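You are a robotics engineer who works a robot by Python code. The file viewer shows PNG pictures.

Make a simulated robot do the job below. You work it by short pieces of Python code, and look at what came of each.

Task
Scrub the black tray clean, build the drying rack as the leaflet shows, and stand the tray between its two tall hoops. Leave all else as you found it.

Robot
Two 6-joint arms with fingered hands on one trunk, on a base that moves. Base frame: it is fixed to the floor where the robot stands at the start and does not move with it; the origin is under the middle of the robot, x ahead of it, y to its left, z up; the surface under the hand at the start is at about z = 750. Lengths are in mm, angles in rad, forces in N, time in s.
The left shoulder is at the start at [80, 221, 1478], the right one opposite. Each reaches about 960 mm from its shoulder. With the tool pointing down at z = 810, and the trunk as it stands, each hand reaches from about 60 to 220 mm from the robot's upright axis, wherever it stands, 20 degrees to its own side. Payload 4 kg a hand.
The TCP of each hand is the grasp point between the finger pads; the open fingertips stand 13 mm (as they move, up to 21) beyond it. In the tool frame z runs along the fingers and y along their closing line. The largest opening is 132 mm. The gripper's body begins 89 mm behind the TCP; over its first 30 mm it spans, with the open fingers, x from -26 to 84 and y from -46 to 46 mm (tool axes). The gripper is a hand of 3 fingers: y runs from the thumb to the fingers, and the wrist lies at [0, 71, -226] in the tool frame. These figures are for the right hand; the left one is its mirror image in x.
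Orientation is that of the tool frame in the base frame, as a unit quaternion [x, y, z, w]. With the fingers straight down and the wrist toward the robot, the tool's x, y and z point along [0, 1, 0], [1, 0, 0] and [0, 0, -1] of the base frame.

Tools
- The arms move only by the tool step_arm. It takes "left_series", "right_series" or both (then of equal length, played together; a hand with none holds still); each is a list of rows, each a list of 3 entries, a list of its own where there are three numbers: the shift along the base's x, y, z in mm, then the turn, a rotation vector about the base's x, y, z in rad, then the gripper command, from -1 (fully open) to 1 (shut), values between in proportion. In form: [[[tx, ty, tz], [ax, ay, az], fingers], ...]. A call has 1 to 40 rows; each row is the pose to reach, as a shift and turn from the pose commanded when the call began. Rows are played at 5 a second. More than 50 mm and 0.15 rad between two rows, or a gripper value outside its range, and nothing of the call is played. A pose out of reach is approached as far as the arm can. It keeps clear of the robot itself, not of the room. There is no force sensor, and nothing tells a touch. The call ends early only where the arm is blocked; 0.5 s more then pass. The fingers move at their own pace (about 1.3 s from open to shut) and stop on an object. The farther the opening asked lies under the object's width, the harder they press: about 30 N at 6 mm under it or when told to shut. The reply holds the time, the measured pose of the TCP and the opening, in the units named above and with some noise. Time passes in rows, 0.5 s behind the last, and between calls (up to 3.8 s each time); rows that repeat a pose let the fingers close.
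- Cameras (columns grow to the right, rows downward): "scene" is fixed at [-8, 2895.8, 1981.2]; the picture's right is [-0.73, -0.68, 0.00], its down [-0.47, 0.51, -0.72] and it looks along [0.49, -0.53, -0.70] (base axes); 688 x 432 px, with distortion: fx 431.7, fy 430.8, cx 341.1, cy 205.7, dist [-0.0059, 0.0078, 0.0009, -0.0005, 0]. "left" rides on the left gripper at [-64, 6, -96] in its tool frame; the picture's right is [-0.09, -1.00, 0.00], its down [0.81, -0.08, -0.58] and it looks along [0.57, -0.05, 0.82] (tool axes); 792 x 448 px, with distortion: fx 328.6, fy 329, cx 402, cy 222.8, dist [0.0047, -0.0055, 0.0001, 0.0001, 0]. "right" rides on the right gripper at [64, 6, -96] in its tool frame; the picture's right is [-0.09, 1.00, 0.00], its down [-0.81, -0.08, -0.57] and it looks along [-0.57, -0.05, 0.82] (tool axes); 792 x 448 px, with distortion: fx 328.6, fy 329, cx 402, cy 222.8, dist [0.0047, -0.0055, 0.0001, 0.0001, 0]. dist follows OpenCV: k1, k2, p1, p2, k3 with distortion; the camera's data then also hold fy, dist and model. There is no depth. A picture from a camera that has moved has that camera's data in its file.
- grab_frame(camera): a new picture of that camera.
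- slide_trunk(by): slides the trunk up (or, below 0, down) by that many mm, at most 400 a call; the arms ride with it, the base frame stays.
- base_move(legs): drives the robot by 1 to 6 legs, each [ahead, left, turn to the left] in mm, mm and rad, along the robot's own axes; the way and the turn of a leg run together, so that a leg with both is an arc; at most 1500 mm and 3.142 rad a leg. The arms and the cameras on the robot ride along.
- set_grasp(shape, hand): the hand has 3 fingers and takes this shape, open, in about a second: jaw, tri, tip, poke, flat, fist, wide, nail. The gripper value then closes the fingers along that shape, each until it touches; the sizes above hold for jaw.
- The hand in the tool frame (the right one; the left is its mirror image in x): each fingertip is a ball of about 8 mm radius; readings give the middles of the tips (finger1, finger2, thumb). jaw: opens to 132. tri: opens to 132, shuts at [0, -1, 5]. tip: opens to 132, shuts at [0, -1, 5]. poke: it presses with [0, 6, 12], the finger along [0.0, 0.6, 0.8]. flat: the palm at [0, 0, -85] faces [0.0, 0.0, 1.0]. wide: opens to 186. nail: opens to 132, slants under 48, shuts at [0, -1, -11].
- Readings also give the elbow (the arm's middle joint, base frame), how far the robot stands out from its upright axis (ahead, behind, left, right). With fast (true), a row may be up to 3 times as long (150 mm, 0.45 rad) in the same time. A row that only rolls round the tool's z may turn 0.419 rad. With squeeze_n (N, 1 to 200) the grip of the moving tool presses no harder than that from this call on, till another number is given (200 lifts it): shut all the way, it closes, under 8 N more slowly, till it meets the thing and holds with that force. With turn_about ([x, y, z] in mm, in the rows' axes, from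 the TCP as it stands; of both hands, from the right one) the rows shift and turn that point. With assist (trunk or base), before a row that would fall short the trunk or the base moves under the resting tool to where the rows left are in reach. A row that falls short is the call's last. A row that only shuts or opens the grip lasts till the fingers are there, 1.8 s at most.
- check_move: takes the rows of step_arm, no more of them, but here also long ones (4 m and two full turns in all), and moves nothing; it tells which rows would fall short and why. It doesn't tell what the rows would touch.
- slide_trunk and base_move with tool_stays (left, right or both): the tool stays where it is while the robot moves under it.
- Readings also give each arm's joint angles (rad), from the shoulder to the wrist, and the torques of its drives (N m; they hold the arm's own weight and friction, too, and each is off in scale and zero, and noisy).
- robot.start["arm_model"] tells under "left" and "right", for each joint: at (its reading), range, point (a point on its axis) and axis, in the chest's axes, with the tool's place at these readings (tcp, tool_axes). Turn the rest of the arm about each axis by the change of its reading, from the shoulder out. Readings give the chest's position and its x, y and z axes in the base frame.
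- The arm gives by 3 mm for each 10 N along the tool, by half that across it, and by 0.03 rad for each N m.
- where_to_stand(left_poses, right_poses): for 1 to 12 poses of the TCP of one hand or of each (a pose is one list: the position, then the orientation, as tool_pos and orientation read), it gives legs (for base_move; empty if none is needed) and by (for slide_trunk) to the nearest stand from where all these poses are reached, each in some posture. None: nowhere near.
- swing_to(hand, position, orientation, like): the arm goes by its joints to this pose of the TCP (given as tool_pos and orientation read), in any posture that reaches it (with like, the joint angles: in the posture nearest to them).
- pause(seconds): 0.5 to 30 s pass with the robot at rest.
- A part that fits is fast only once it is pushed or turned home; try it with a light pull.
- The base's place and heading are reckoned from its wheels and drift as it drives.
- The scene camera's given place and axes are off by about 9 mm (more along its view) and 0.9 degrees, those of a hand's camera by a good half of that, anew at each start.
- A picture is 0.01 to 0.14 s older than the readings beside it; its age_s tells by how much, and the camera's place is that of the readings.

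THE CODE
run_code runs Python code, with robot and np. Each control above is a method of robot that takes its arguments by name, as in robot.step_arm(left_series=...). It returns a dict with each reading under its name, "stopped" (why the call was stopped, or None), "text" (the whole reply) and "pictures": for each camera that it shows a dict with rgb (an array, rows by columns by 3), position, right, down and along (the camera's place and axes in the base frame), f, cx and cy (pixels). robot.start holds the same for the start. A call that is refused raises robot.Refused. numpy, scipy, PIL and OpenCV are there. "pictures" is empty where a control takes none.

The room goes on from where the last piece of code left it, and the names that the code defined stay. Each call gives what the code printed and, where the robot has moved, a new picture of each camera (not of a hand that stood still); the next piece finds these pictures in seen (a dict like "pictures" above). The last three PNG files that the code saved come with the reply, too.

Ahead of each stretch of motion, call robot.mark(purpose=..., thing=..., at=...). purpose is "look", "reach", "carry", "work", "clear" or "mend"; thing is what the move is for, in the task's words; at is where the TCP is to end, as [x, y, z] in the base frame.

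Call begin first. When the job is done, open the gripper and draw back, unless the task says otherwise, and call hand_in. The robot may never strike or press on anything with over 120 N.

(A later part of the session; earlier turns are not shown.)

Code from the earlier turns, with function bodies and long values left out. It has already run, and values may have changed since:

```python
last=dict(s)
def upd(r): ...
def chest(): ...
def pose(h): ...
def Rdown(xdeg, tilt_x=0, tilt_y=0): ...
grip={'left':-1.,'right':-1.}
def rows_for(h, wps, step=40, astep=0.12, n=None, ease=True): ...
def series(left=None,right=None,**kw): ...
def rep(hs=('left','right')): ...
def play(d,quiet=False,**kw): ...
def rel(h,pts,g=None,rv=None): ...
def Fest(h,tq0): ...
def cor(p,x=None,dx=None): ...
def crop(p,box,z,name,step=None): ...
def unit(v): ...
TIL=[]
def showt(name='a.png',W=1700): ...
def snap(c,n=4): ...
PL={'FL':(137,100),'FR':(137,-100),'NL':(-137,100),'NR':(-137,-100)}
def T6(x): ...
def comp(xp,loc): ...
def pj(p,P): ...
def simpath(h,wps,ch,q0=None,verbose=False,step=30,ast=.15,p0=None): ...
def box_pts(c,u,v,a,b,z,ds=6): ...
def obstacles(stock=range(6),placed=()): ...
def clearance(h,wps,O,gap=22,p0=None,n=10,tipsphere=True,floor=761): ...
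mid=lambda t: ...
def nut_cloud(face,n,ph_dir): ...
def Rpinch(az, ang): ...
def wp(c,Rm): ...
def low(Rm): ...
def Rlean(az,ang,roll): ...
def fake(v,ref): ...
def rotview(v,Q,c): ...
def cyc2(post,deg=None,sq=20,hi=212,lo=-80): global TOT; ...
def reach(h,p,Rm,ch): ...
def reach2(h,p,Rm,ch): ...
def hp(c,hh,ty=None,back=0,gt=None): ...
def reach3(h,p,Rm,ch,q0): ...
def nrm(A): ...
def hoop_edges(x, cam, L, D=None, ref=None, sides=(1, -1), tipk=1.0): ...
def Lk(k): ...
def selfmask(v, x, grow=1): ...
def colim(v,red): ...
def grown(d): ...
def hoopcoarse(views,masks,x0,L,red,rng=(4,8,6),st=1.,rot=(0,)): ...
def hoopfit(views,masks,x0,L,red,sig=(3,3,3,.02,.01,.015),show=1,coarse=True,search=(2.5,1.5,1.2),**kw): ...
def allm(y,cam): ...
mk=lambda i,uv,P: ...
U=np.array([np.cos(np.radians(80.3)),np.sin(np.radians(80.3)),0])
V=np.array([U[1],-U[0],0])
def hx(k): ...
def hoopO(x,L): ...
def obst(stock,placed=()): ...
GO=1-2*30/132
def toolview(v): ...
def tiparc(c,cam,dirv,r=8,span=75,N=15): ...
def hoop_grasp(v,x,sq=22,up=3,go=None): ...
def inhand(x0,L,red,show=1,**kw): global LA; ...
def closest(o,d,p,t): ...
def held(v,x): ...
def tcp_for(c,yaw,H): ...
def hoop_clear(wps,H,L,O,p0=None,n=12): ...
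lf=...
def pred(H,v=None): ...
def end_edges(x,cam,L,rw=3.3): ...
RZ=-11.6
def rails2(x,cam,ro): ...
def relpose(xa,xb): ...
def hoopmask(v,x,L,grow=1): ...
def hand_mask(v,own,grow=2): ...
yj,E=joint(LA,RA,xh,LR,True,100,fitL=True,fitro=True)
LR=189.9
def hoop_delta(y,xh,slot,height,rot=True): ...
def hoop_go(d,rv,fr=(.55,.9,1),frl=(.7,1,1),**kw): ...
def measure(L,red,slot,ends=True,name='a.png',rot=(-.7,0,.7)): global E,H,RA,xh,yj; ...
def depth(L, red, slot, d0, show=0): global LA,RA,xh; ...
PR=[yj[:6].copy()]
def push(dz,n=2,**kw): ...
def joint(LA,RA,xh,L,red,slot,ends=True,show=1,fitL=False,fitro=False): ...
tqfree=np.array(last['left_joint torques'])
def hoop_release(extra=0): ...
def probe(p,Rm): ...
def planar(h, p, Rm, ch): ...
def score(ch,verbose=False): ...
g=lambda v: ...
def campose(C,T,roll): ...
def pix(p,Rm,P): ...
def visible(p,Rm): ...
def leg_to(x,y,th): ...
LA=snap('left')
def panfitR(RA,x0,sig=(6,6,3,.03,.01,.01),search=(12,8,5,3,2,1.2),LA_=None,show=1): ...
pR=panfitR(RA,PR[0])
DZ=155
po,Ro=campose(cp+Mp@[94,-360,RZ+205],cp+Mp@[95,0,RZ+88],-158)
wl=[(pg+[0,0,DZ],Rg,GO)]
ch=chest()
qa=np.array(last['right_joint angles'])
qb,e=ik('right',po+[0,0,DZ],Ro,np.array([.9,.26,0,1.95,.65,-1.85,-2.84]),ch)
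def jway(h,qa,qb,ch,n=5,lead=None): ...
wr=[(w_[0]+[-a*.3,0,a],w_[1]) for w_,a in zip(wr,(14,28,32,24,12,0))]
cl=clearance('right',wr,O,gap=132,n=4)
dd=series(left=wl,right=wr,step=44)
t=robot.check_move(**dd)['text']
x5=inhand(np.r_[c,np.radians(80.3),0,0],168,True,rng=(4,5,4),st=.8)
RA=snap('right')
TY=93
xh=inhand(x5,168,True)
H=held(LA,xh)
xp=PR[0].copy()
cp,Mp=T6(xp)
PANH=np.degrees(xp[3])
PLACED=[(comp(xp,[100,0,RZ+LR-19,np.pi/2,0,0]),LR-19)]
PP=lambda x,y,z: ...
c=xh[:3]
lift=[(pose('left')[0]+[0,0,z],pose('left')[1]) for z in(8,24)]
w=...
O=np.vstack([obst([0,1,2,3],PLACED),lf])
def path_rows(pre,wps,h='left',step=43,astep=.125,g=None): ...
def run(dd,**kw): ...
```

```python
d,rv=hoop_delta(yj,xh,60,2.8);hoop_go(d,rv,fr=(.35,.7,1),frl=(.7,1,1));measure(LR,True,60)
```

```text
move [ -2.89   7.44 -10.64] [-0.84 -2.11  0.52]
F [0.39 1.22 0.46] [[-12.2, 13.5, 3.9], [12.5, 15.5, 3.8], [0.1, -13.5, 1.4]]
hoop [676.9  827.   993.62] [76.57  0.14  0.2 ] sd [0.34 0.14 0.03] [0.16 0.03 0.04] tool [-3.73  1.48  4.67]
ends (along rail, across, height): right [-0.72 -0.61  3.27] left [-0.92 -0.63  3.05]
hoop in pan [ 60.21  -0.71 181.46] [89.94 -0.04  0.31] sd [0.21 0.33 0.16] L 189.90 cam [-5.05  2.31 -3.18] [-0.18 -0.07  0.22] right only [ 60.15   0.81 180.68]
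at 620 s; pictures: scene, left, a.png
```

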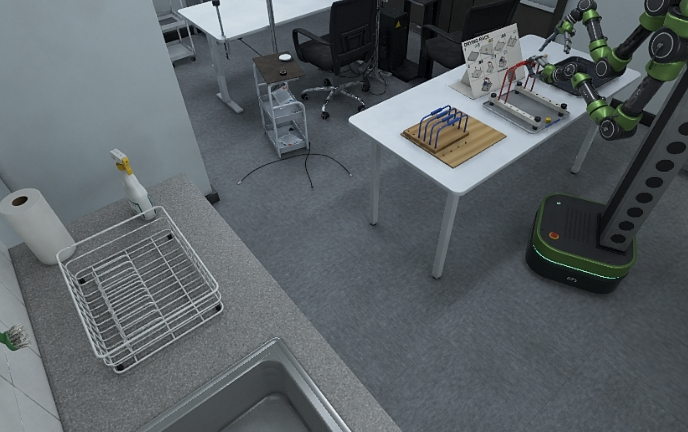

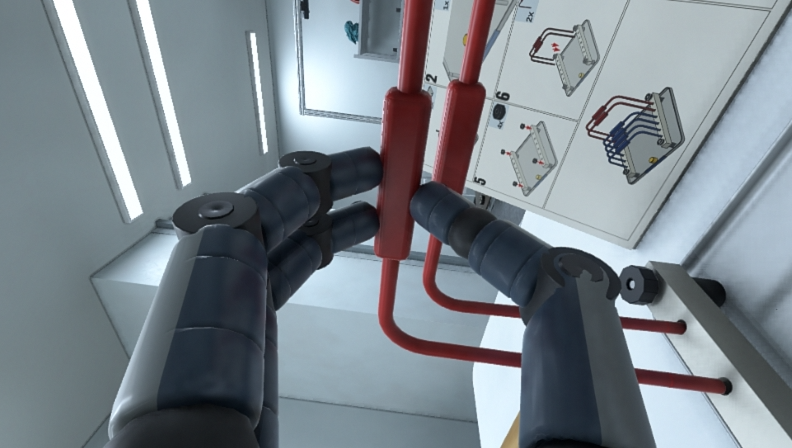

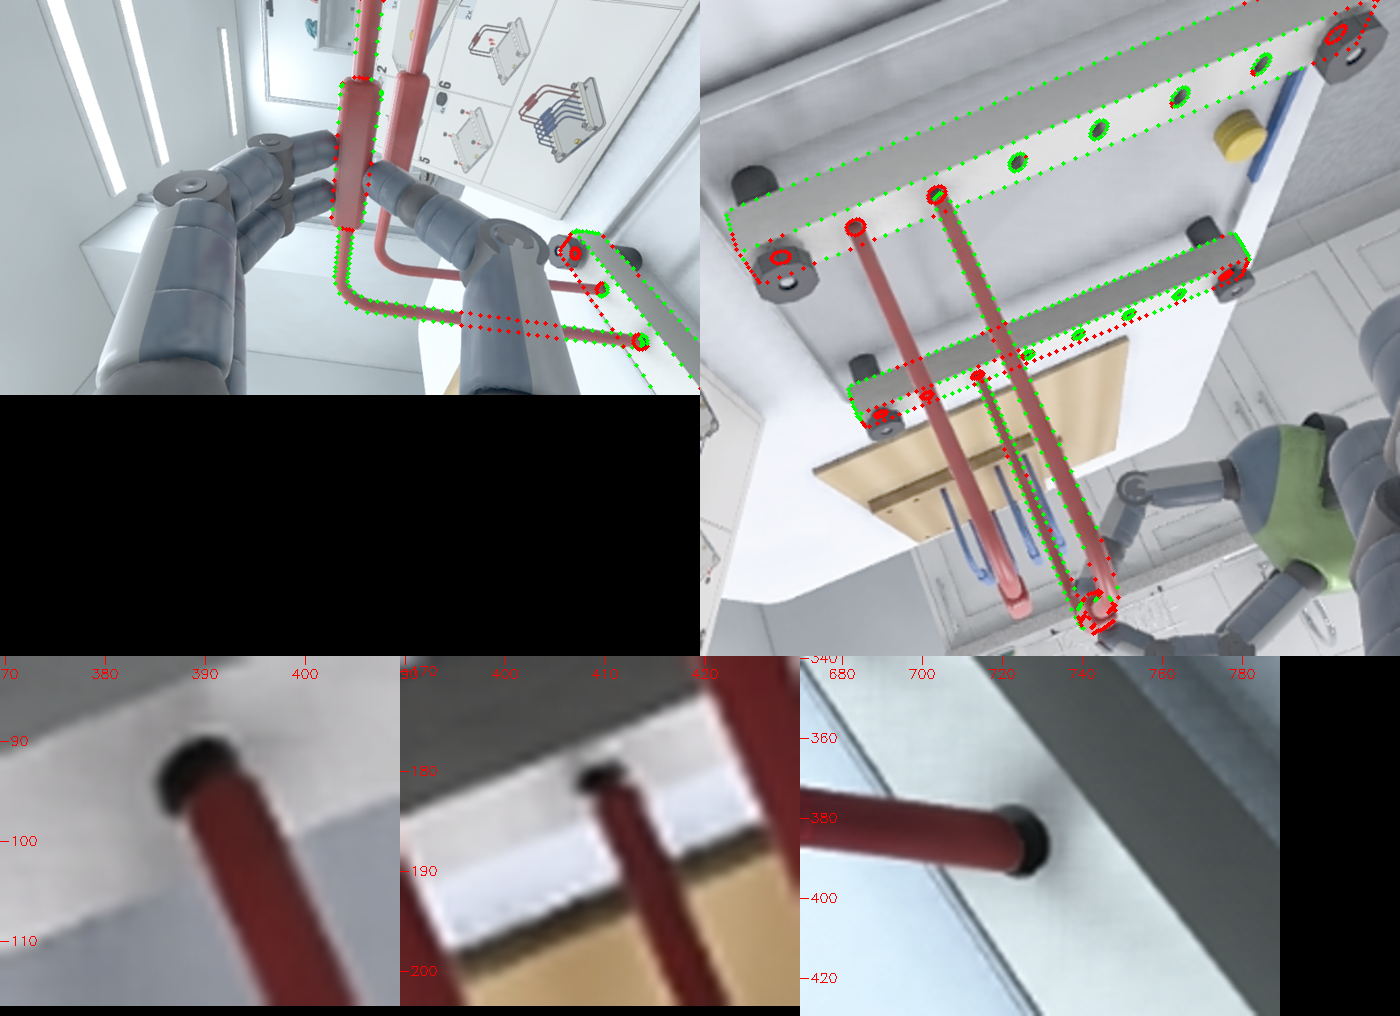

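```python
def dip(slot,L,red,aim=.2,dep=3.2):
    global tqfree
    d,rv=hoop_delta(yj,xh,slot+aim,-dep,rot='yaw');tqfree=np.array(last['left_joint torques'])
    if abs(np.degrees(rv[2]))<.12: d,rv=hoop_delta(yj,xh,slot+aim,-dep,rot=False)
    hoop_go(d,rv,fr=(.15,.55,1),frl=(1,1,1));TIL.clear();y,pR=depth(L,red,slot,dep,show=1);cv=cor(RA)
    for s in(-1,1):
        u=pj(cv,comp(pR,[slot,s*100,RZ,0,0,0])[None,:3])[0].round().astype(int);TIL.append(crop(RA,(u[0]-20,u[1]-12,u[0]+20,u[1]+23),12,None))
    showt('a.png');return y
yd=dip(60,LR,True)
```

```text
move [ 1.14  0.36 -6.36] [-0. -0. -0.]
F [-0.64 -0.1   0.57] [[-12.2, 13.5, 3.9], [12.5, 15.5, 3.8], [0.1, -13.5, 1.4]]
hoop [680.63 827.12 987.37] [76.88  0.08  0.49] sd [0.32 0.13 0.03] [0.16 0.03 0.06] tool [-3.2   1.2   5.85]
depth 4.3 (right 4.2 left 4.3) off [0.49 0.26] lean 0.41 pan [623.43 839.51 815.37] [-13.68  -0.01   0.  ]
at 621 s; pictures: scene, left, a.png
```

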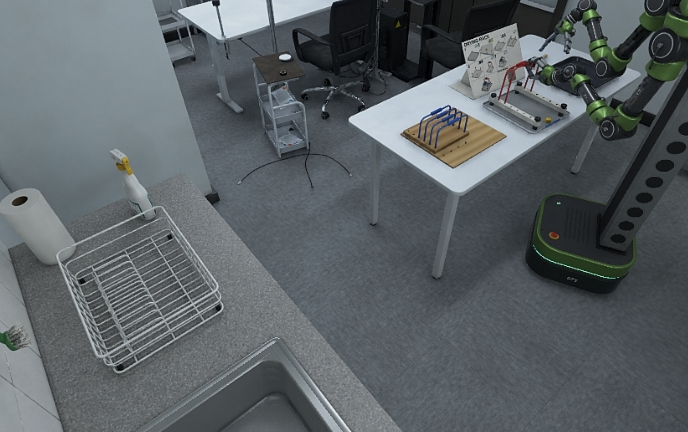

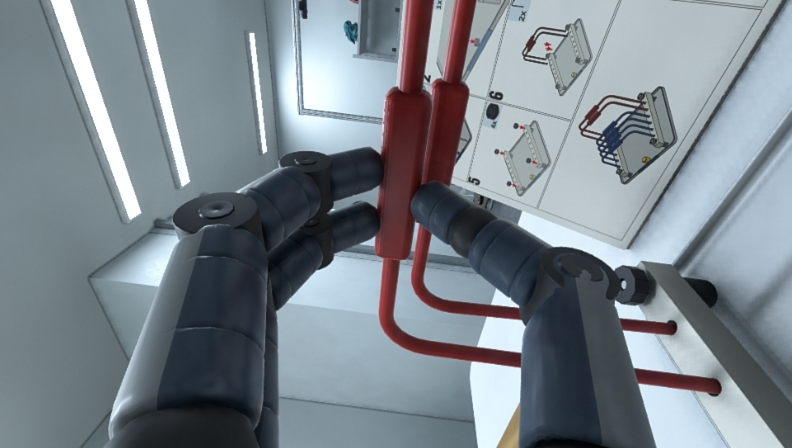

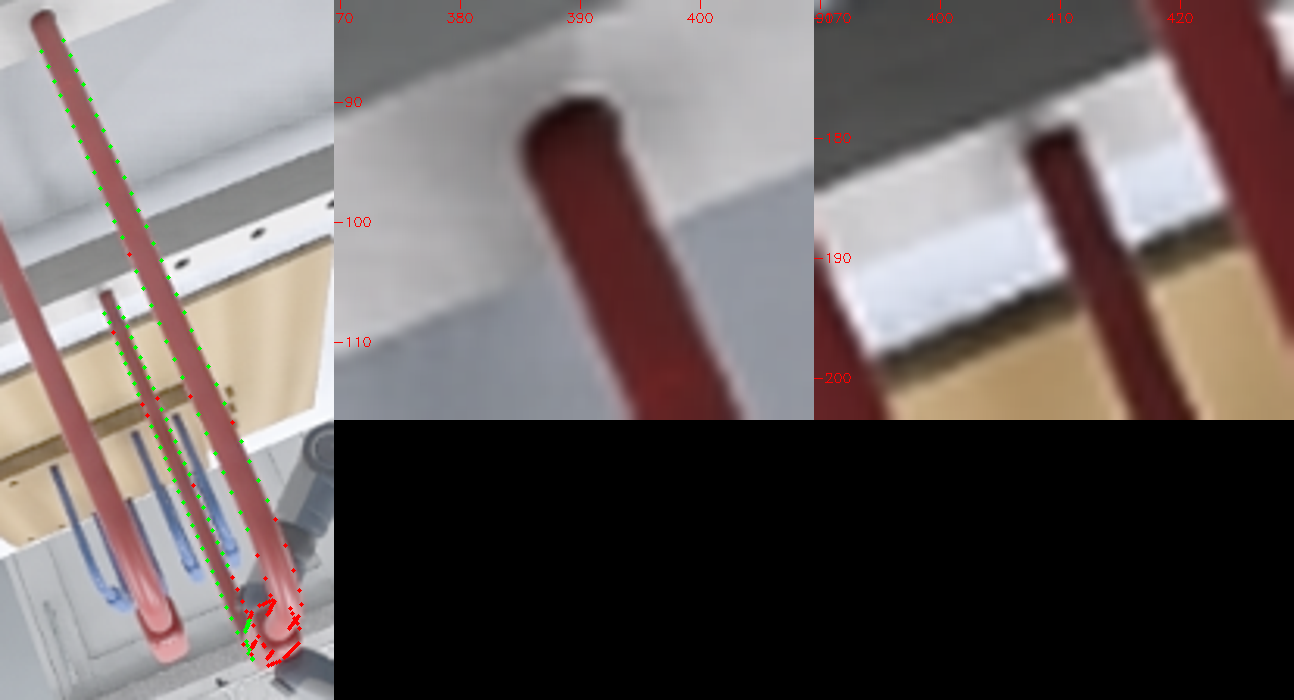

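```python
def seat(slot,L,red,yd,over=3.5):
    dz=19-yd[2]+over;dx=-np.sin(yd[5])*(L-10)*.8;dv=Mp@[dx,0,-dz]
    play(rel('left',[dv*f for f in(.2,.5,.78,1)]),quiet=True);print('F',Fest('left',tqfree)[0],last['left_fingertips']);TIL.clear();y,pR=depth(L,red,slot,19,show=1);showt('a.png');return y
yd=seat(60,LR,True,yd)
```

```text
F [-4.27  0.31  5.7 ] [[-12.2, 13.5, 3.9], [12.5, 15.5, 3.8], [-0.1, -13.4, 1.9]]
hoop [676.32 825.32 971.69] [76.24  0.04 -0.15] sd [0.35 0.15 0.03] [0.18 0.03 0.06] tool [-3.52  1.69  4.44]
depth 19.4 (right 19.0 left 19.8) off [0.56 0.17] lean -0.08 pan [623.49 839.66 815.12] [-13.66  -0.     0.03]
at 623 s; pictures: scene, left, a.png
```

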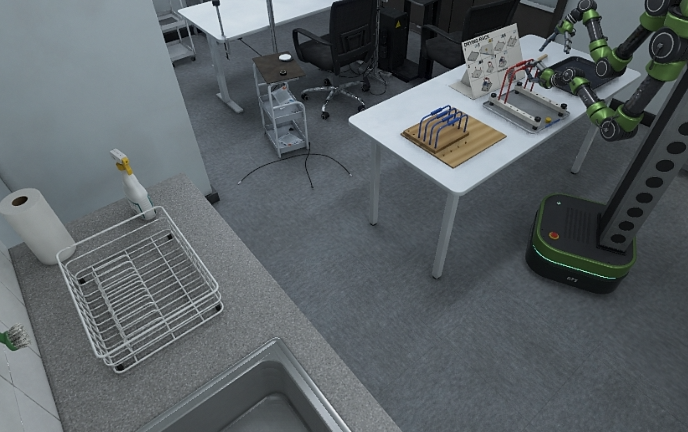

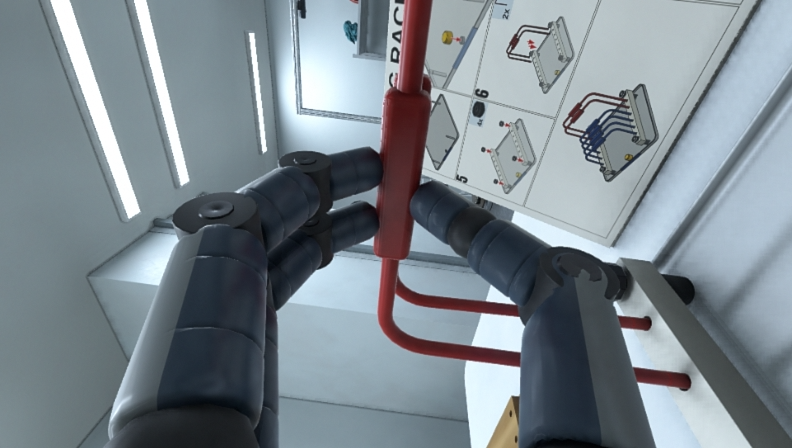

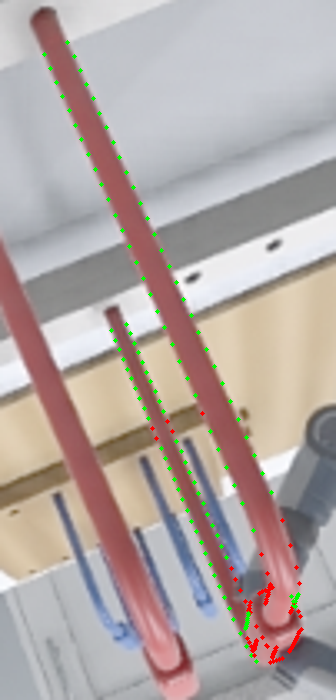

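```python
HB=[np.array([930.3,1311.2,0])+(k-5)*35.1*V for k in range(6)];ZS=[876.8]*4+[947.3]*2;LB=LR-70.5
def release(over=3.5,thing='hoop'):
    p0,R0=pose('left');b=unit(-R0[:,2]*[1,1,0]);o=np.array([0,0,over*.8])
    robot.mark(purpose='clear',thing=thing,at=list(map(float,p0+b*30)))
    play(rel('left',[o*.7,o+b*1,o+b*12,o+b*30],g=[GO+.1,GO,GO,GO]),quiet=True)
def to_stock(k,stock,thing):
    c=np.r_[HB[k][:2],ZS[k]];p0,R0=pose('left');pg,Rg=hp(c+[0,0,1],80.5,back=25);pp=Mp.T@(p0-cp)
    w=[(cp+Mp@[pp[0]-4,140,pp[2]]+[0,0,(pg[2]-p0[2])*.25],Rdown(77.5,0,TY),GO),(pg-105*U-16*V+[0,0,(p0[2]-pg[2])*.15],Rg,GO),(pg,Rg,GO)]
    O=np.vstack([obst(stock,PLACED),lf]);cl=clearance('left',w,O,gap=31,n=20);assert cl>7
    robot.mark(purpose='reach',thing=thing,at=list(map(float,hp(c,80.5)[0])));run(series(left=w,step=45))
    TIL.clear();x=inhand(np.r_[c,np.radians(80.5),0,0],95,False,rng=(4,5,4),st=.8);showt('a.png');return x
release(thing='second red hoop');PLACED.append((comp(PR[0],[60,0,RZ+LR-19,np.pi/2,0,0]),LR-19))
xb=to_stock(0,[0,1,2,3],'first blue hoop')
```

```text
((np.float64(21.6), np.float64(0.3), [-12.0, 23.0, 5.0], [686.0, 857.0, 979.0]), np.float64(124.9))
((np.float64(29.4), np.float64(1.0), [0.0, -24.0, 4.0], [741.0, 1244.0, 862.0]), np.float64(67.0))
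((np.float64(16.4), np.float64(1.0), [-12.0, 23.0, 5.0], [751.0, 1326.0, 881.0]), np.float64(52.5))
left [ 727.9 1343.6  875.3] head 80.4 z [0.984, -0.166, 0.057] gap 29.6 q [0.314, 0.23, 0.0, 1.307, 0.78, -0.946, -1.068] tq [-0.24, 13.44, -0.4, 6.57, 0.84, 0.21, 0.0]
hoop [ 757.99 1343.71  877.51] [79.78  0.01 -0.07] sd [0.49 0.12 0.03] [0.23 0.04 0.12] tool [ 2.57  2.34 31.34]
at 627 s; pictures: scene, left, a.png
```

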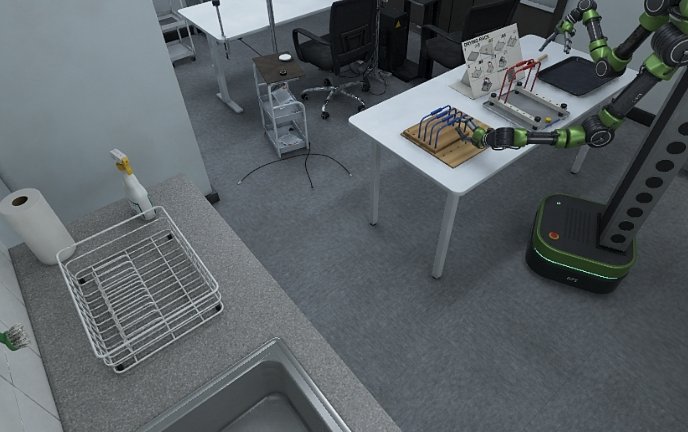

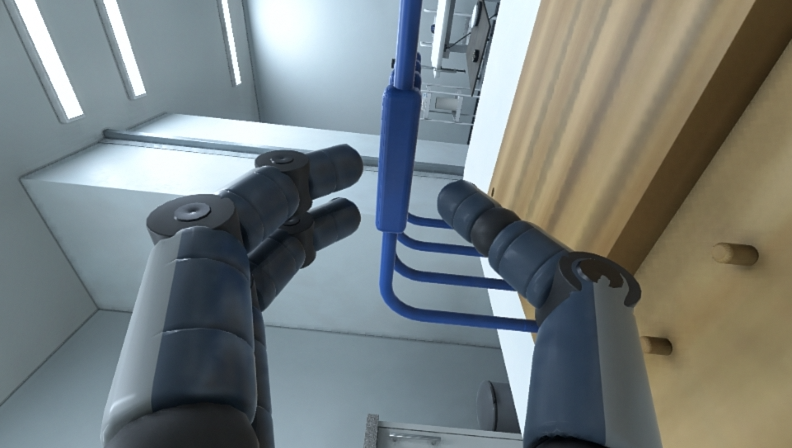

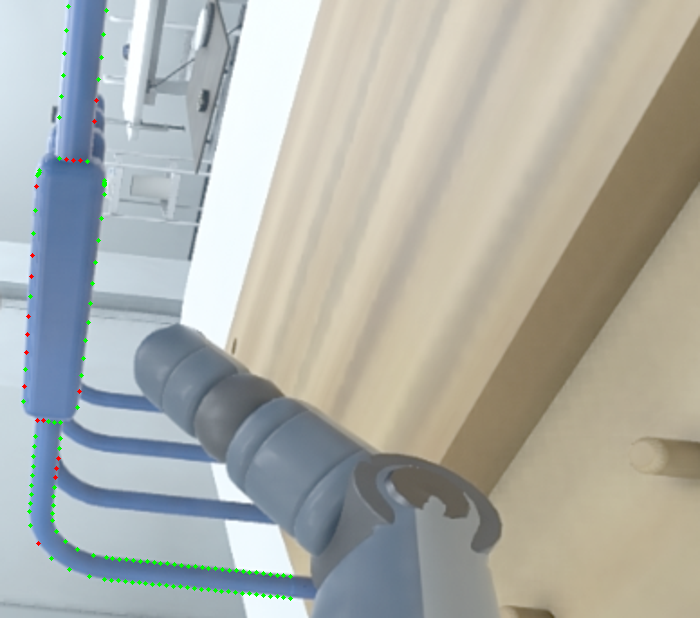

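```python
TY=94.5
def grasp_blue(x):
    global xh,H
    x=x.copy();x[3]=(x[3]+np.radians(80.4))/2
    hoop_grasp(LA,x,up=0);TIL.clear();xh=inhand(x,95,False);showt('a.png');H=held(LA,xh)
def plan_blue(slot,stock):
    c=xh[:3];pc=Mp.T@(c-cp);top=LB+30
    w=[tcp_for(c+[0,0,52]-30*U-8*V,80.4,H),tcp_for(PP(min(pc[0]-15,slot+(pc[0]-slot)*.25),270,top),78,H),tcp_for(PP(slot-3,150,top-2),PANH+90,H),tcp_for(PP(slot-1,25,LB+22),PANH+90,H),tcp_for(PP(slot,0,LB+10),PANH+90,H)]
    O=np.vstack([obst(stock,PLACED),lf]);p0,R0=pose('left');hoop_clear(w,H,LB,O,n=25,p0=(p0+[0,0,33],R0));clearance('left',w,O,gap=12)
    dd=path_rows([[0,0,z] for z in(4,11,21,33)],w,step=41);print(len(dd['left_series']),robot.check_move(**dd)['text'][:150]);return dd
grasp_blue(xb);dd=plan_blue(20,[1,2,3])
```

```text
move [26.93 -4.13  2.75] [-0.27 -1.12 -0.2 ]
left [ 755.6 1339.8  878. ] head 80.2 z [0.983, -0.169, 0.072] gap 17.2 q [0.276, 0.288, 0.0, 1.225, 0.791, -0.892, -1.065] tq [-0.93, 14.66, -0.58, 6.6, 0.95, 0.18, -0.07]
[[-12.0, 14.2, 4.0], [11.9, 14.1, 3.2], [0.1, -13.2, 1.8]]
hoop [ 756.63 1342.59  877.53] [80.09  0.09 -0.66] sd [0.35 0.16 0.03] [0.17 0.03 0.13] tool [2.3  1.16 2.39]
hoop (9.4, 0.04, [776.0, 1439.0, 779.0])
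hoop (28.8, 0.04, [758.0, 1406.0, 779.0])
hoop (24.2, 0.68, [652.0, 922.0, 805.0])
hoop (20.6, 1.0, [622.0, 750.0, 806.0])
hoop (5.8, 1.0, [619.0, 735.0, 806.0])
((np.float64(20.4), np.float64(0.1), [0.0, -14.0, 4.0], [788.0, 1331.0, 872.0]), np.float64(62.3))
((np.float64(46.4), np.float64(0.1), [0.0, -14.0, 4.0], [783.0, 1304.0, 881.0]), np.float64(112.0))
((np.float64(44.5), np.float64(1.0), [-12.0, 14.0, 5.0], [705.0, 922.0, 955.0]), np.float64(132.0))
((np.float64(27.4), np.float64(1.0), [-12.0, 14.0, 5.0], [681.0, 838.0, 970.0]), np.float64(126.0))
((np.float64(27.6), np.float64(0.1), [-12.0, 14.0, 5.0], [680.0, 834.0, 970.0]), np.float64(114.0))
18 every row is in reach
left fingertips at the last pose, as now bent (base frame): [[641.0, 820.0, 949.0], [646.0, 844.0, 949.0], [643.0, 832.0, 922.0]
at 630 s; pictures: scene, left, a.png
```

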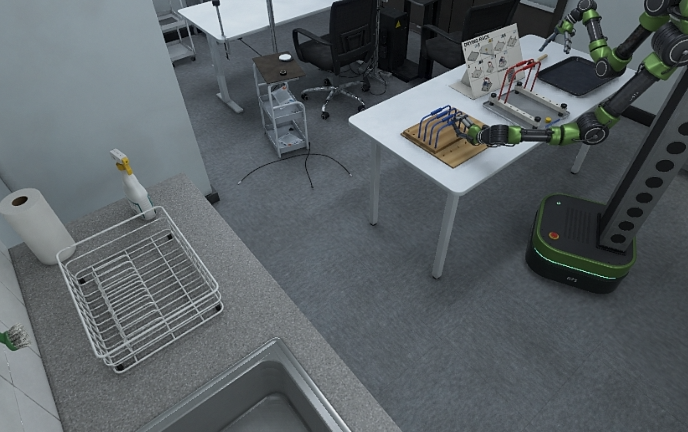

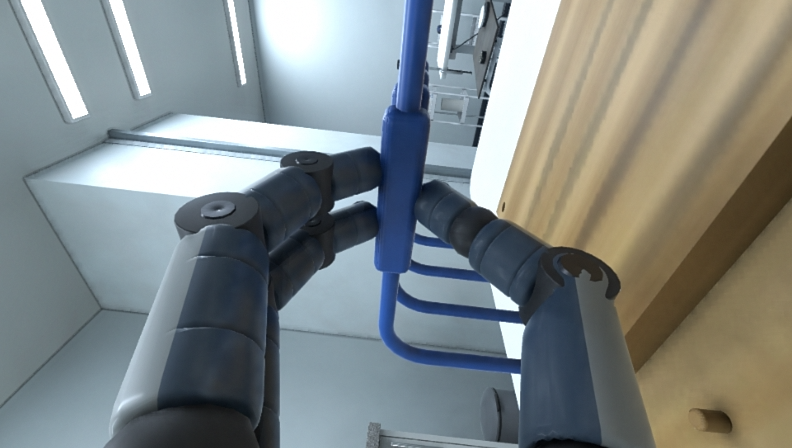

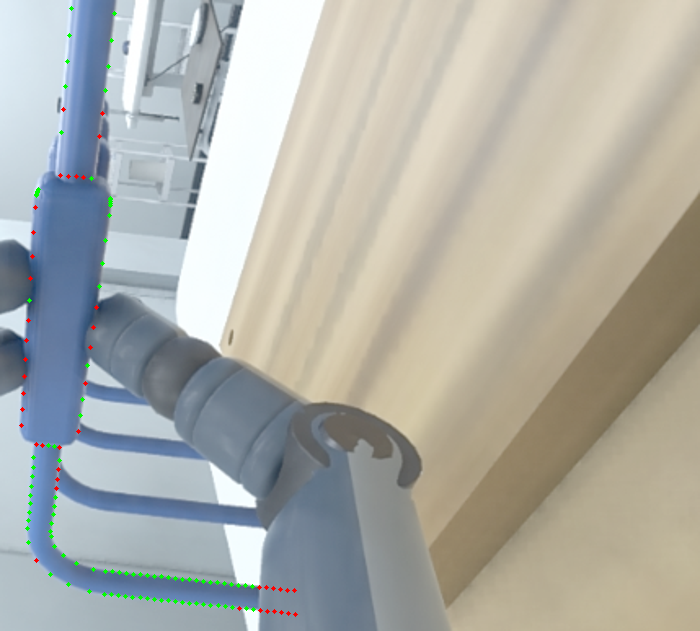

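```python
def measure(L,red,slot,name='a.png',rot=(-.7,0,.7),fitL=False,rng=(2,3,3)):
    global xh,RA,yj,E,H
    TIL.clear();xh=inhand(pred(H),L if red else 90,red,show=0,rot=rot,rng=rng);H=held(LA,xh);RA=snap('right');yj,E=joint(LA,RA,xh,L,red,slot,fitL=fitL)
    cv=cor(RA);pR=yj[:6]
    for s in(-1,1):
        u=pj(cv,comp(pR,[slot,s*100,RZ,0,0,0])[None,:3])[0].round().astype(int);TIL.append(crop(RA,(u[0]-20,u[1]-12,u[0]+20,u[1]+23),10,None))
    showt(name)
robot.mark(purpose='carry',thing='first blue hoop',at=list(map(float,tcp_for(PP(20,0,LB-19),PANH+90,H)[0])))
run(dd);print(last['left_fingertips']);measure(LB,False,20,rot=(-3,-1.5,0,1.5,3,4.5),fitL=True,rng=(7,3,3))
```

```text
left [639.  832.8 936.2] head 76.6 z [0.971, -0.232, 0.064] gap 16.8 q [-0.972, -0.033, 0.0, 1.796, -0.44, -0.918, 0.545] tq [-1.0, 9.18, -0.25, 7.15, -0.09, 0.61, -0.11]
[[-12.0, 14.2, 4.0], [11.9, 14.1, 3.2], [0.1, -13.2, 1.8]]
hoop [640.12 832.87 935.35] [75.28  0.5   1.35] sd [0.34 0.15 0.03] [0.17 0.03 0.11] tool [0.55 1.16 1.2 ]
ends (along rail, across, height): right [-1.21 -4.8  16.27] left [ 1.22 -4.83 14.4 ]
hoop in pan [ 22.96  -3.92 122.45] [89.19  0.44  1.41] sd [0.21 0.36 0.24] L 118.75 cam [-4.78  2.86 -2.67] [-0.09 -0.25 -0.22] right only [ 22.64  -2.8  122.32]
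at 634 s; pictures: scene, left, a.png
```

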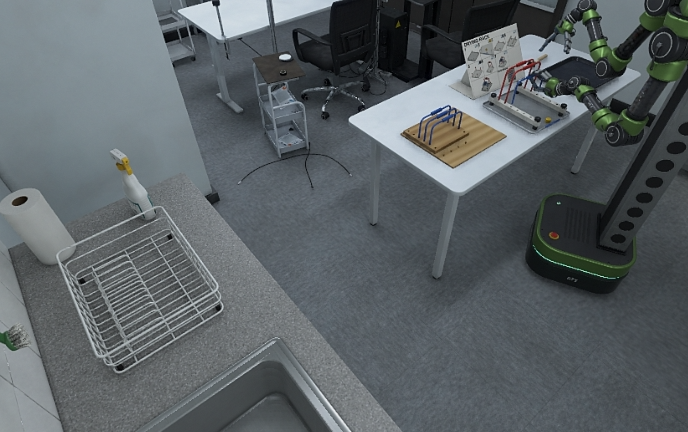

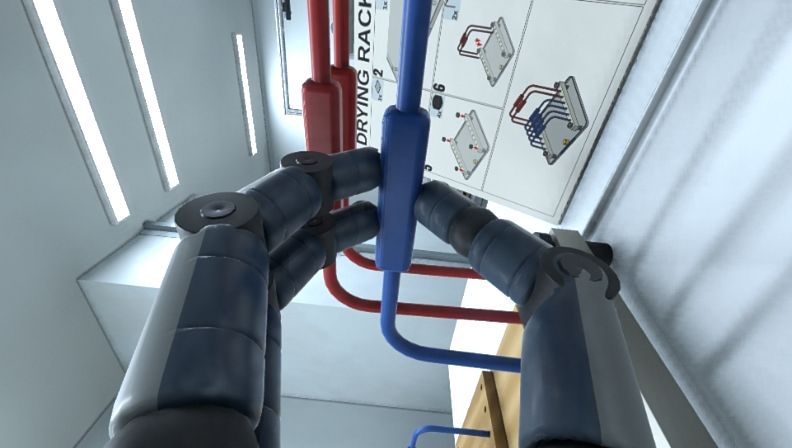

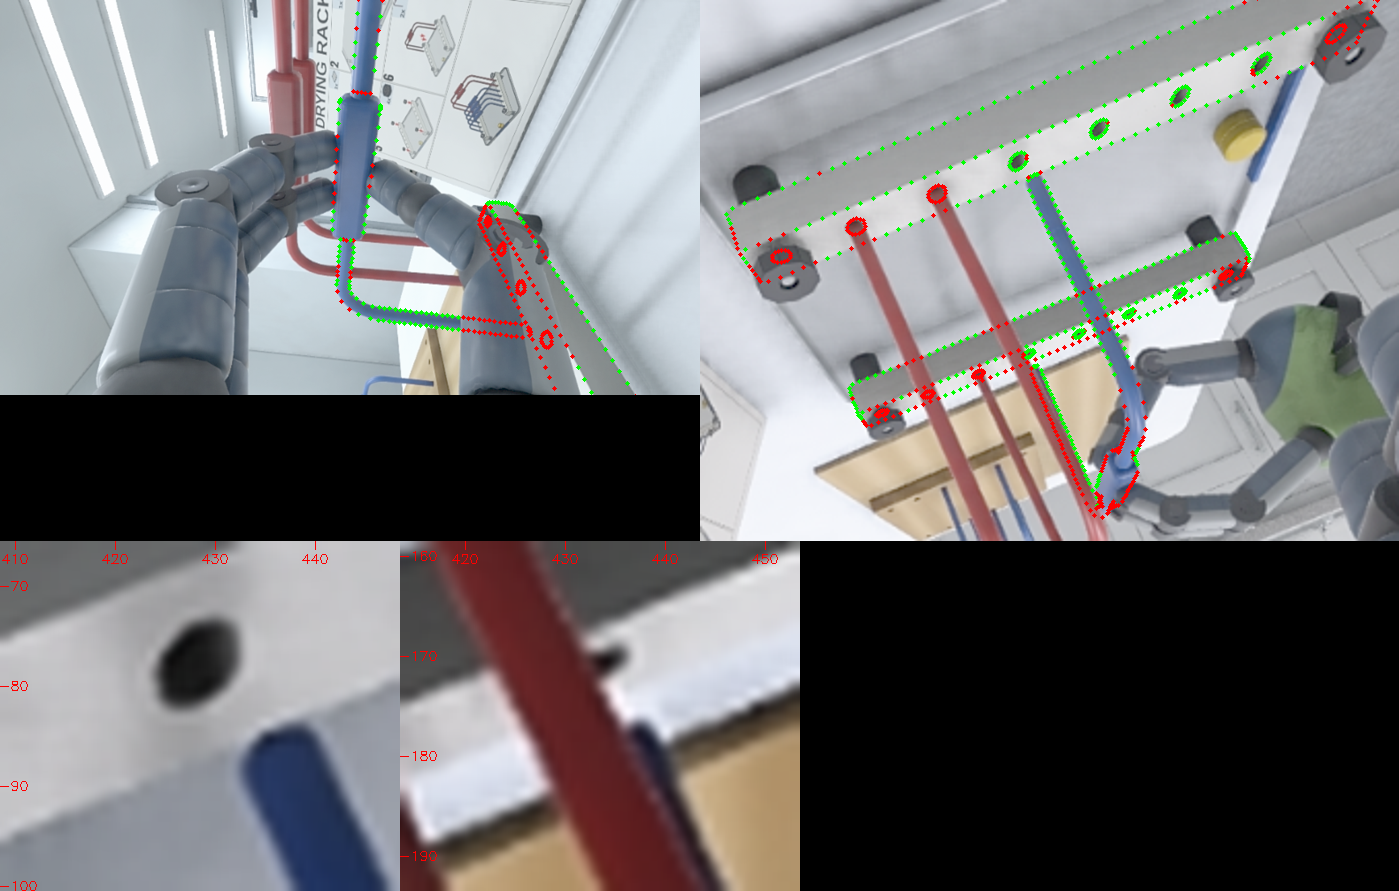

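```python
LB=119.;d,rv=hoop_delta(yj,xh,20.2,2.8);hoop_go(d,rv,fr=(.4,.75,1),frl=(.7,1,1));measure(LB,False,20,fitL=True)
```

```text
move [ -1.75   4.27 -12.53] [ 0.17 -1.5   0.7 ]
F [ 0.92 -0.49  0.45] [[-12.0, 14.2, 4.0], [12.4, 13.0, 3.7], [0.1, -13.2, 1.8]]
hoop [638.27 836.9  921.94] [75.71 -0.44 -0.04] sd [0.42 0.14 0.04] [0.18 0.04 0.12] tool [0.87 1.09 1.07]
ends (along rail, across, height): right [ 1.02  1.03 -1.62] left [ 1.78  1.02 -1.38]
hoop in pan [ 21.13   0.69 109.26] [89.67 -0.17 -0.13] sd [0.22 0.38 0.28] L 122.37 cam [-5.25  1.8  -2.8 ] [ 0.26 -0.08  0.05] right only [ 21.05   0.73 108.95]
at 635 s; pictures: scene, left, a.png
```

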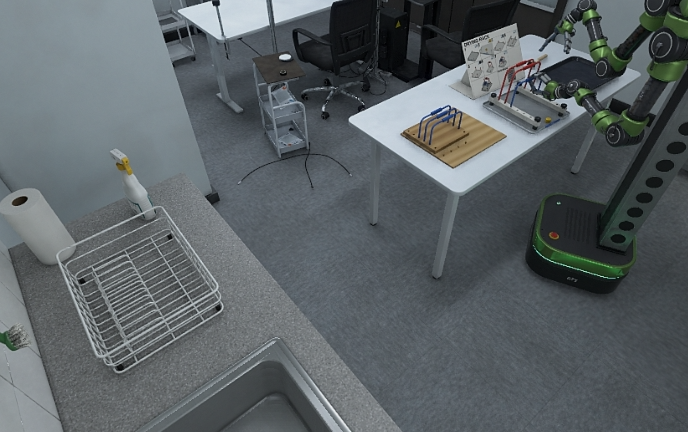

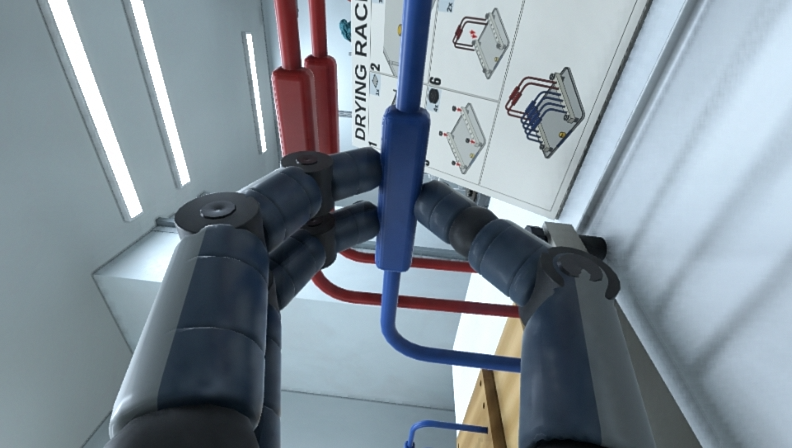

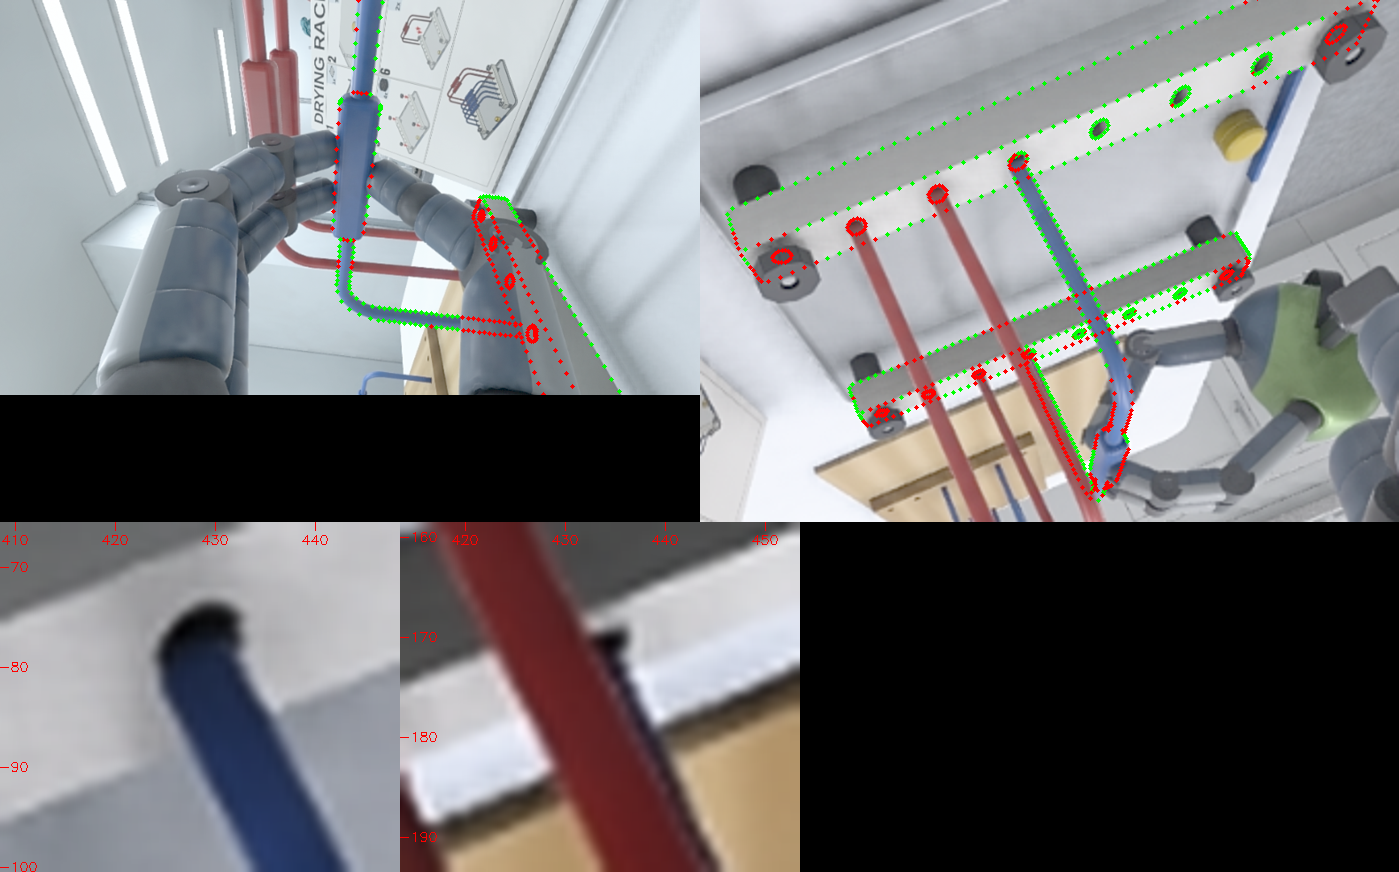

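```python
measure(LB,False,20)
assert abs(E[:,0]).max()<2.5 and 0.3<E[:,2].min() and E[:,2].max()<5
yd=dip(20,LB,False)
```

```text
hoop [638.67 836.92 921.97] [75.9  -0.43 -0.08] sd [0.38 0.14 0.03] [0.19 0.03 0.12] tool [0.98 1.09 1.46]
ends (along rail, across, height): right [ 1.23  0.45 -0.81] left [1.81 0.41 2.33]
hoop in pan [ 21.56  -1.61 108.15] [89.72 -1.    0.02] sd [0.23 0.39 0.28] L 119.01 cam [-5.42  4.22 -1.77] [-0.56 -0.   -0.14] right only [ 21.04   0.83 108.89]
Traceback (most recent call last):
  File "code308", line 2, in <module>
    assert abs(E[:,0]).max()<2.5 and 0.3<E[:,2].min() and E[:,2].max()<5
           ^^^^^^^^^^^^^^^^^^^^^^^^^^^^^^^^^^^^^^^^^^^^^^^^^^^^^^^^^^^^^
AssertionError
at 635 s; pictures: a.png
```

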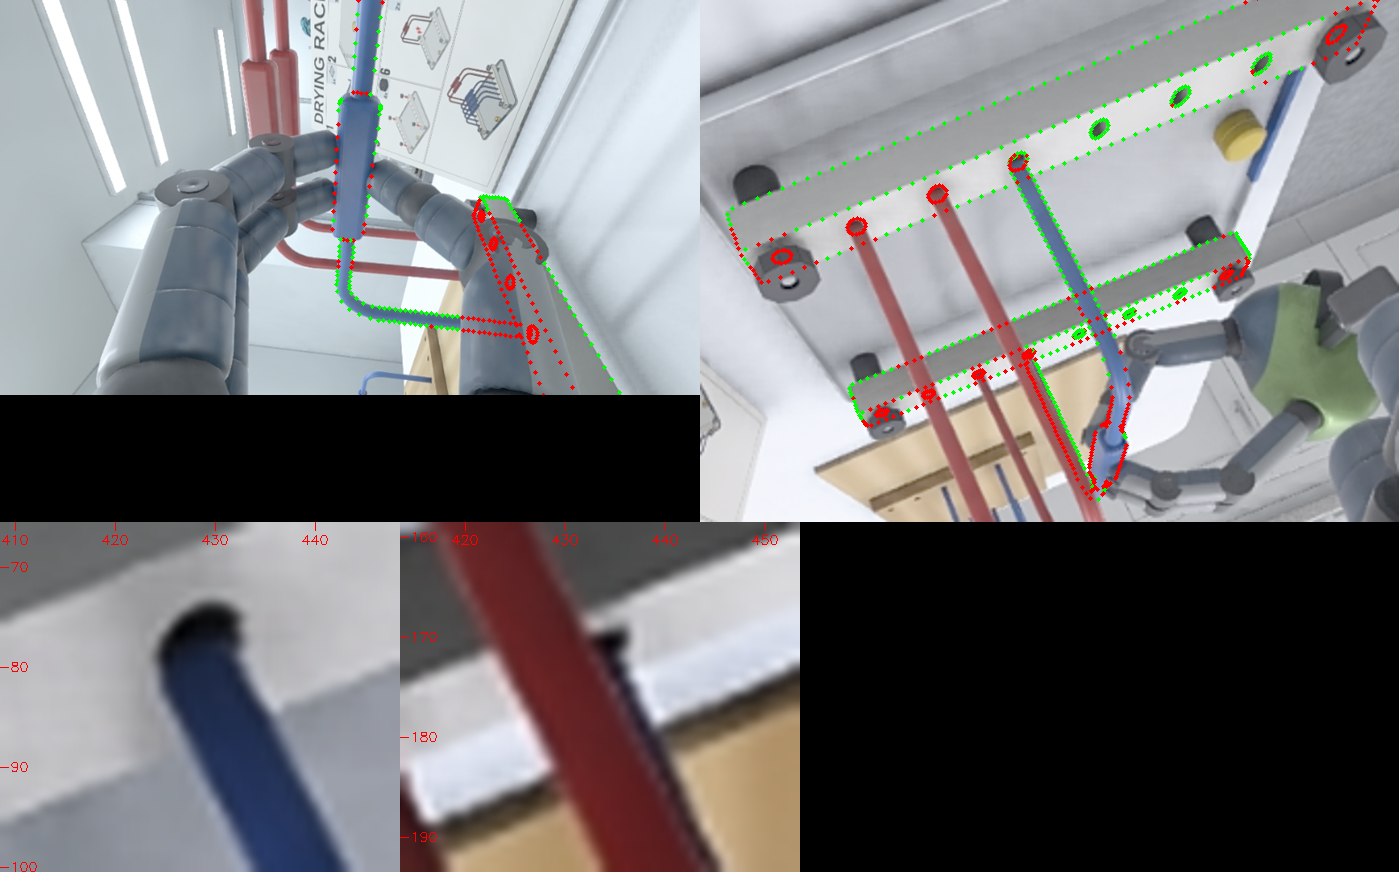

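```python
_end=globals().get('_end',end_edges);USE_END=[True]
def end_edges(x,cam,L,rw=3.3):
    return _end(x,cam,L,rw) if USE_END[0] else (np.zeros((0,3)),np.zeros((0,3)))
USE_END[0]=False;measure(LB,False,20,name='b.png')
assert abs(E[:,0]).max()<2.5 and 0.3<E[:,2].min() and E[:,2].max()<5
yd=dip(20,LB,False)
```

```text
hoop [638.73 836.91 921.97] [75.93 -0.44 -0.07] sd [0.38 0.14 0.03] [0.19 0.03 0.12] tool [0.99 1.08 1.52]
ends (along rail, across, height): right [0.92 1.52 2.28] left [1.79 1.51 1.55]
hoop in pan [ 20.91   1.77 109.32] [89.64  0.11 -0.22] sd [0.24 0.63 0.28] L 119.00 cam [-5.08  0.55 -2.77] [ 0.56 -0.04  0.21] right only [ 20.39   3.96 108.55]
move [-1.48 -1.21 -5.12] [ 0.   -0.    0.25]
F [-2.77 -1.2   3.64] [[-12.0, 14.2, 4.0], [12.4, 14.1, 3.6], [0.1, -13.2, 1.8]]
hoop [636.48 835.42 919.35] [75.93 -1.31 -0.96] sd [0.37 0.18 0.03] [0.17 0.03 0.12] tool [1.03 1.22 2.44]
depth 0.9 (right 1.3 left 0.6) off [1.83 0.42] lean -1.12 pan [623.12 838.48 815.14] [-13.55   0.01  -0.03]
at 636 s; pictures: scene, left, b.png, a.png
```

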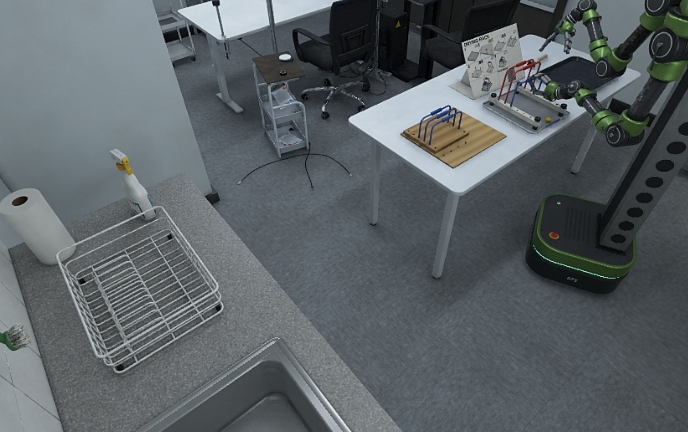

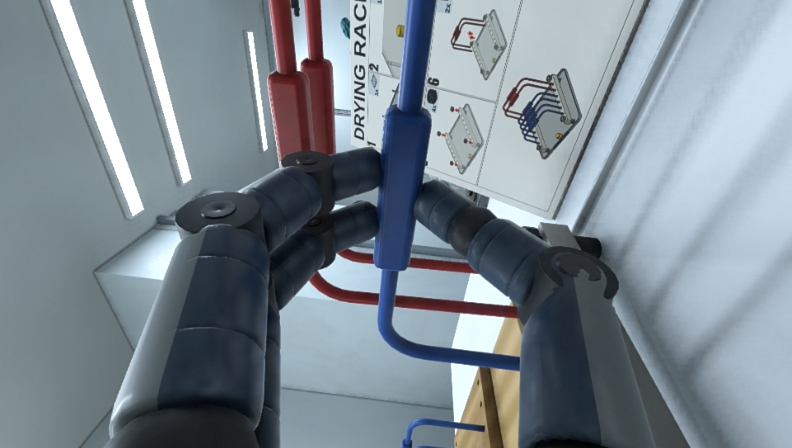

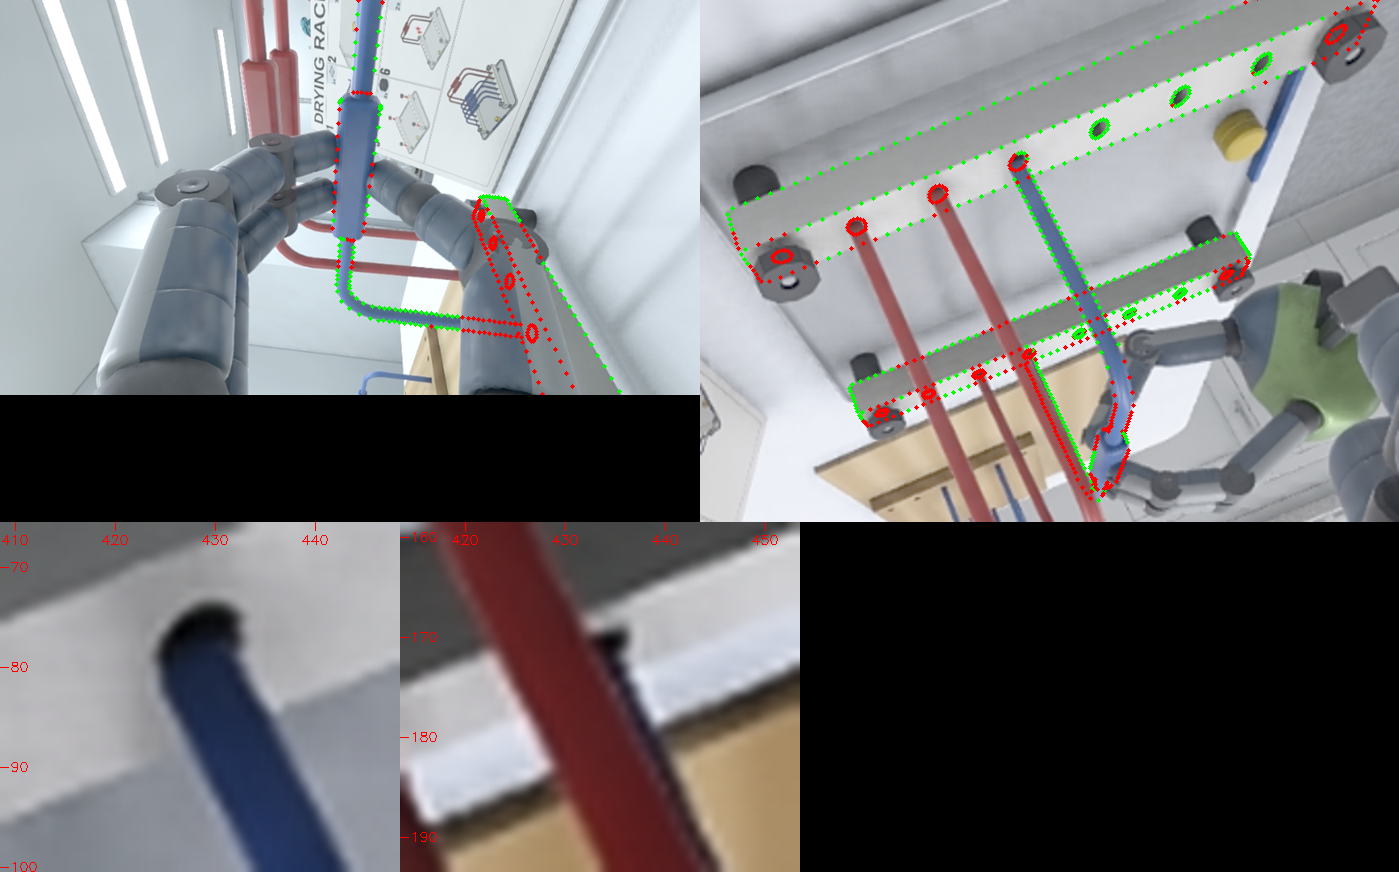

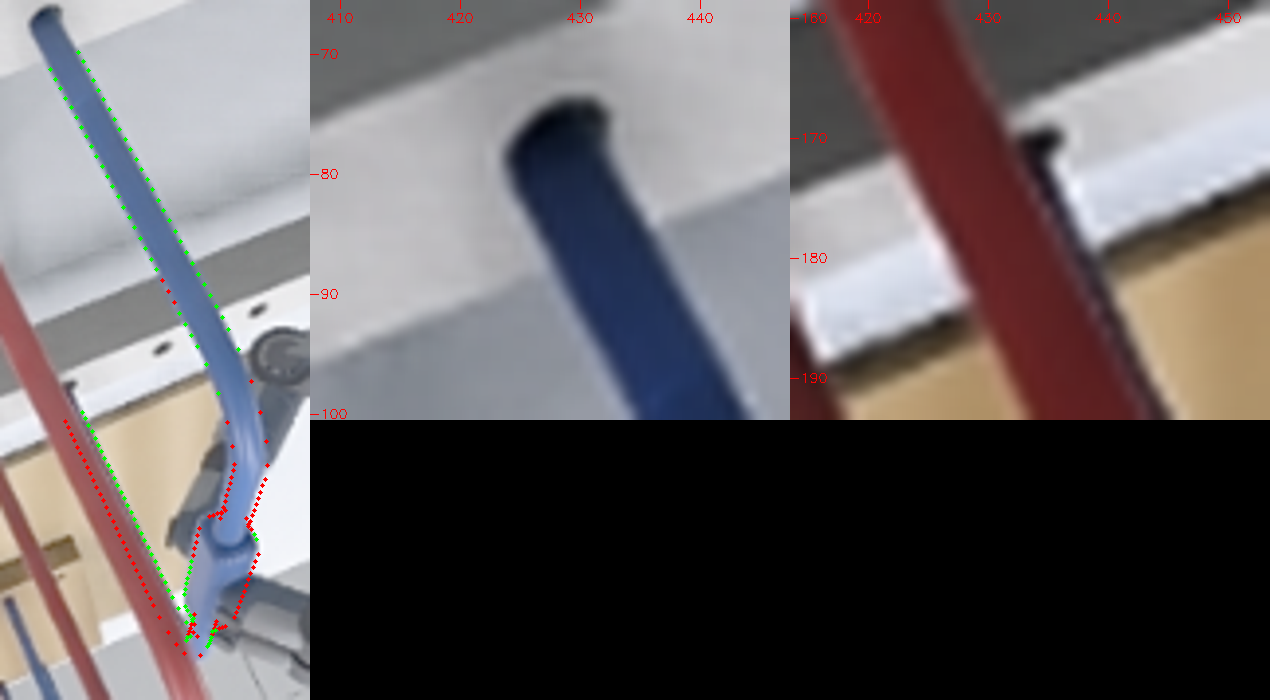

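```python
H=held(LA,xh);measure(LB,False,20)
```

```text
hoop [636.12 835.97 919.35] [75.47 -1.34 -0.93] sd [0.37 0.17 0.03] [0.17 0.04 0.11] tool [1.49 1.26 1.97]
ends (along rail, across, height): right [ 0.58  1.65 -2.97] left [2.69 1.59 0.44]
hoop in pan [ 19.56  -0.56 106.09] [89.28 -1.07 -0.99] sd [0.24 0.62 0.26] L 119.00 cam [-5.49  1.98 -1.82] [0.28 0.05 0.19] right only [ 18.73   3.2  104.88]
at 636 s; pictures: a.png
```

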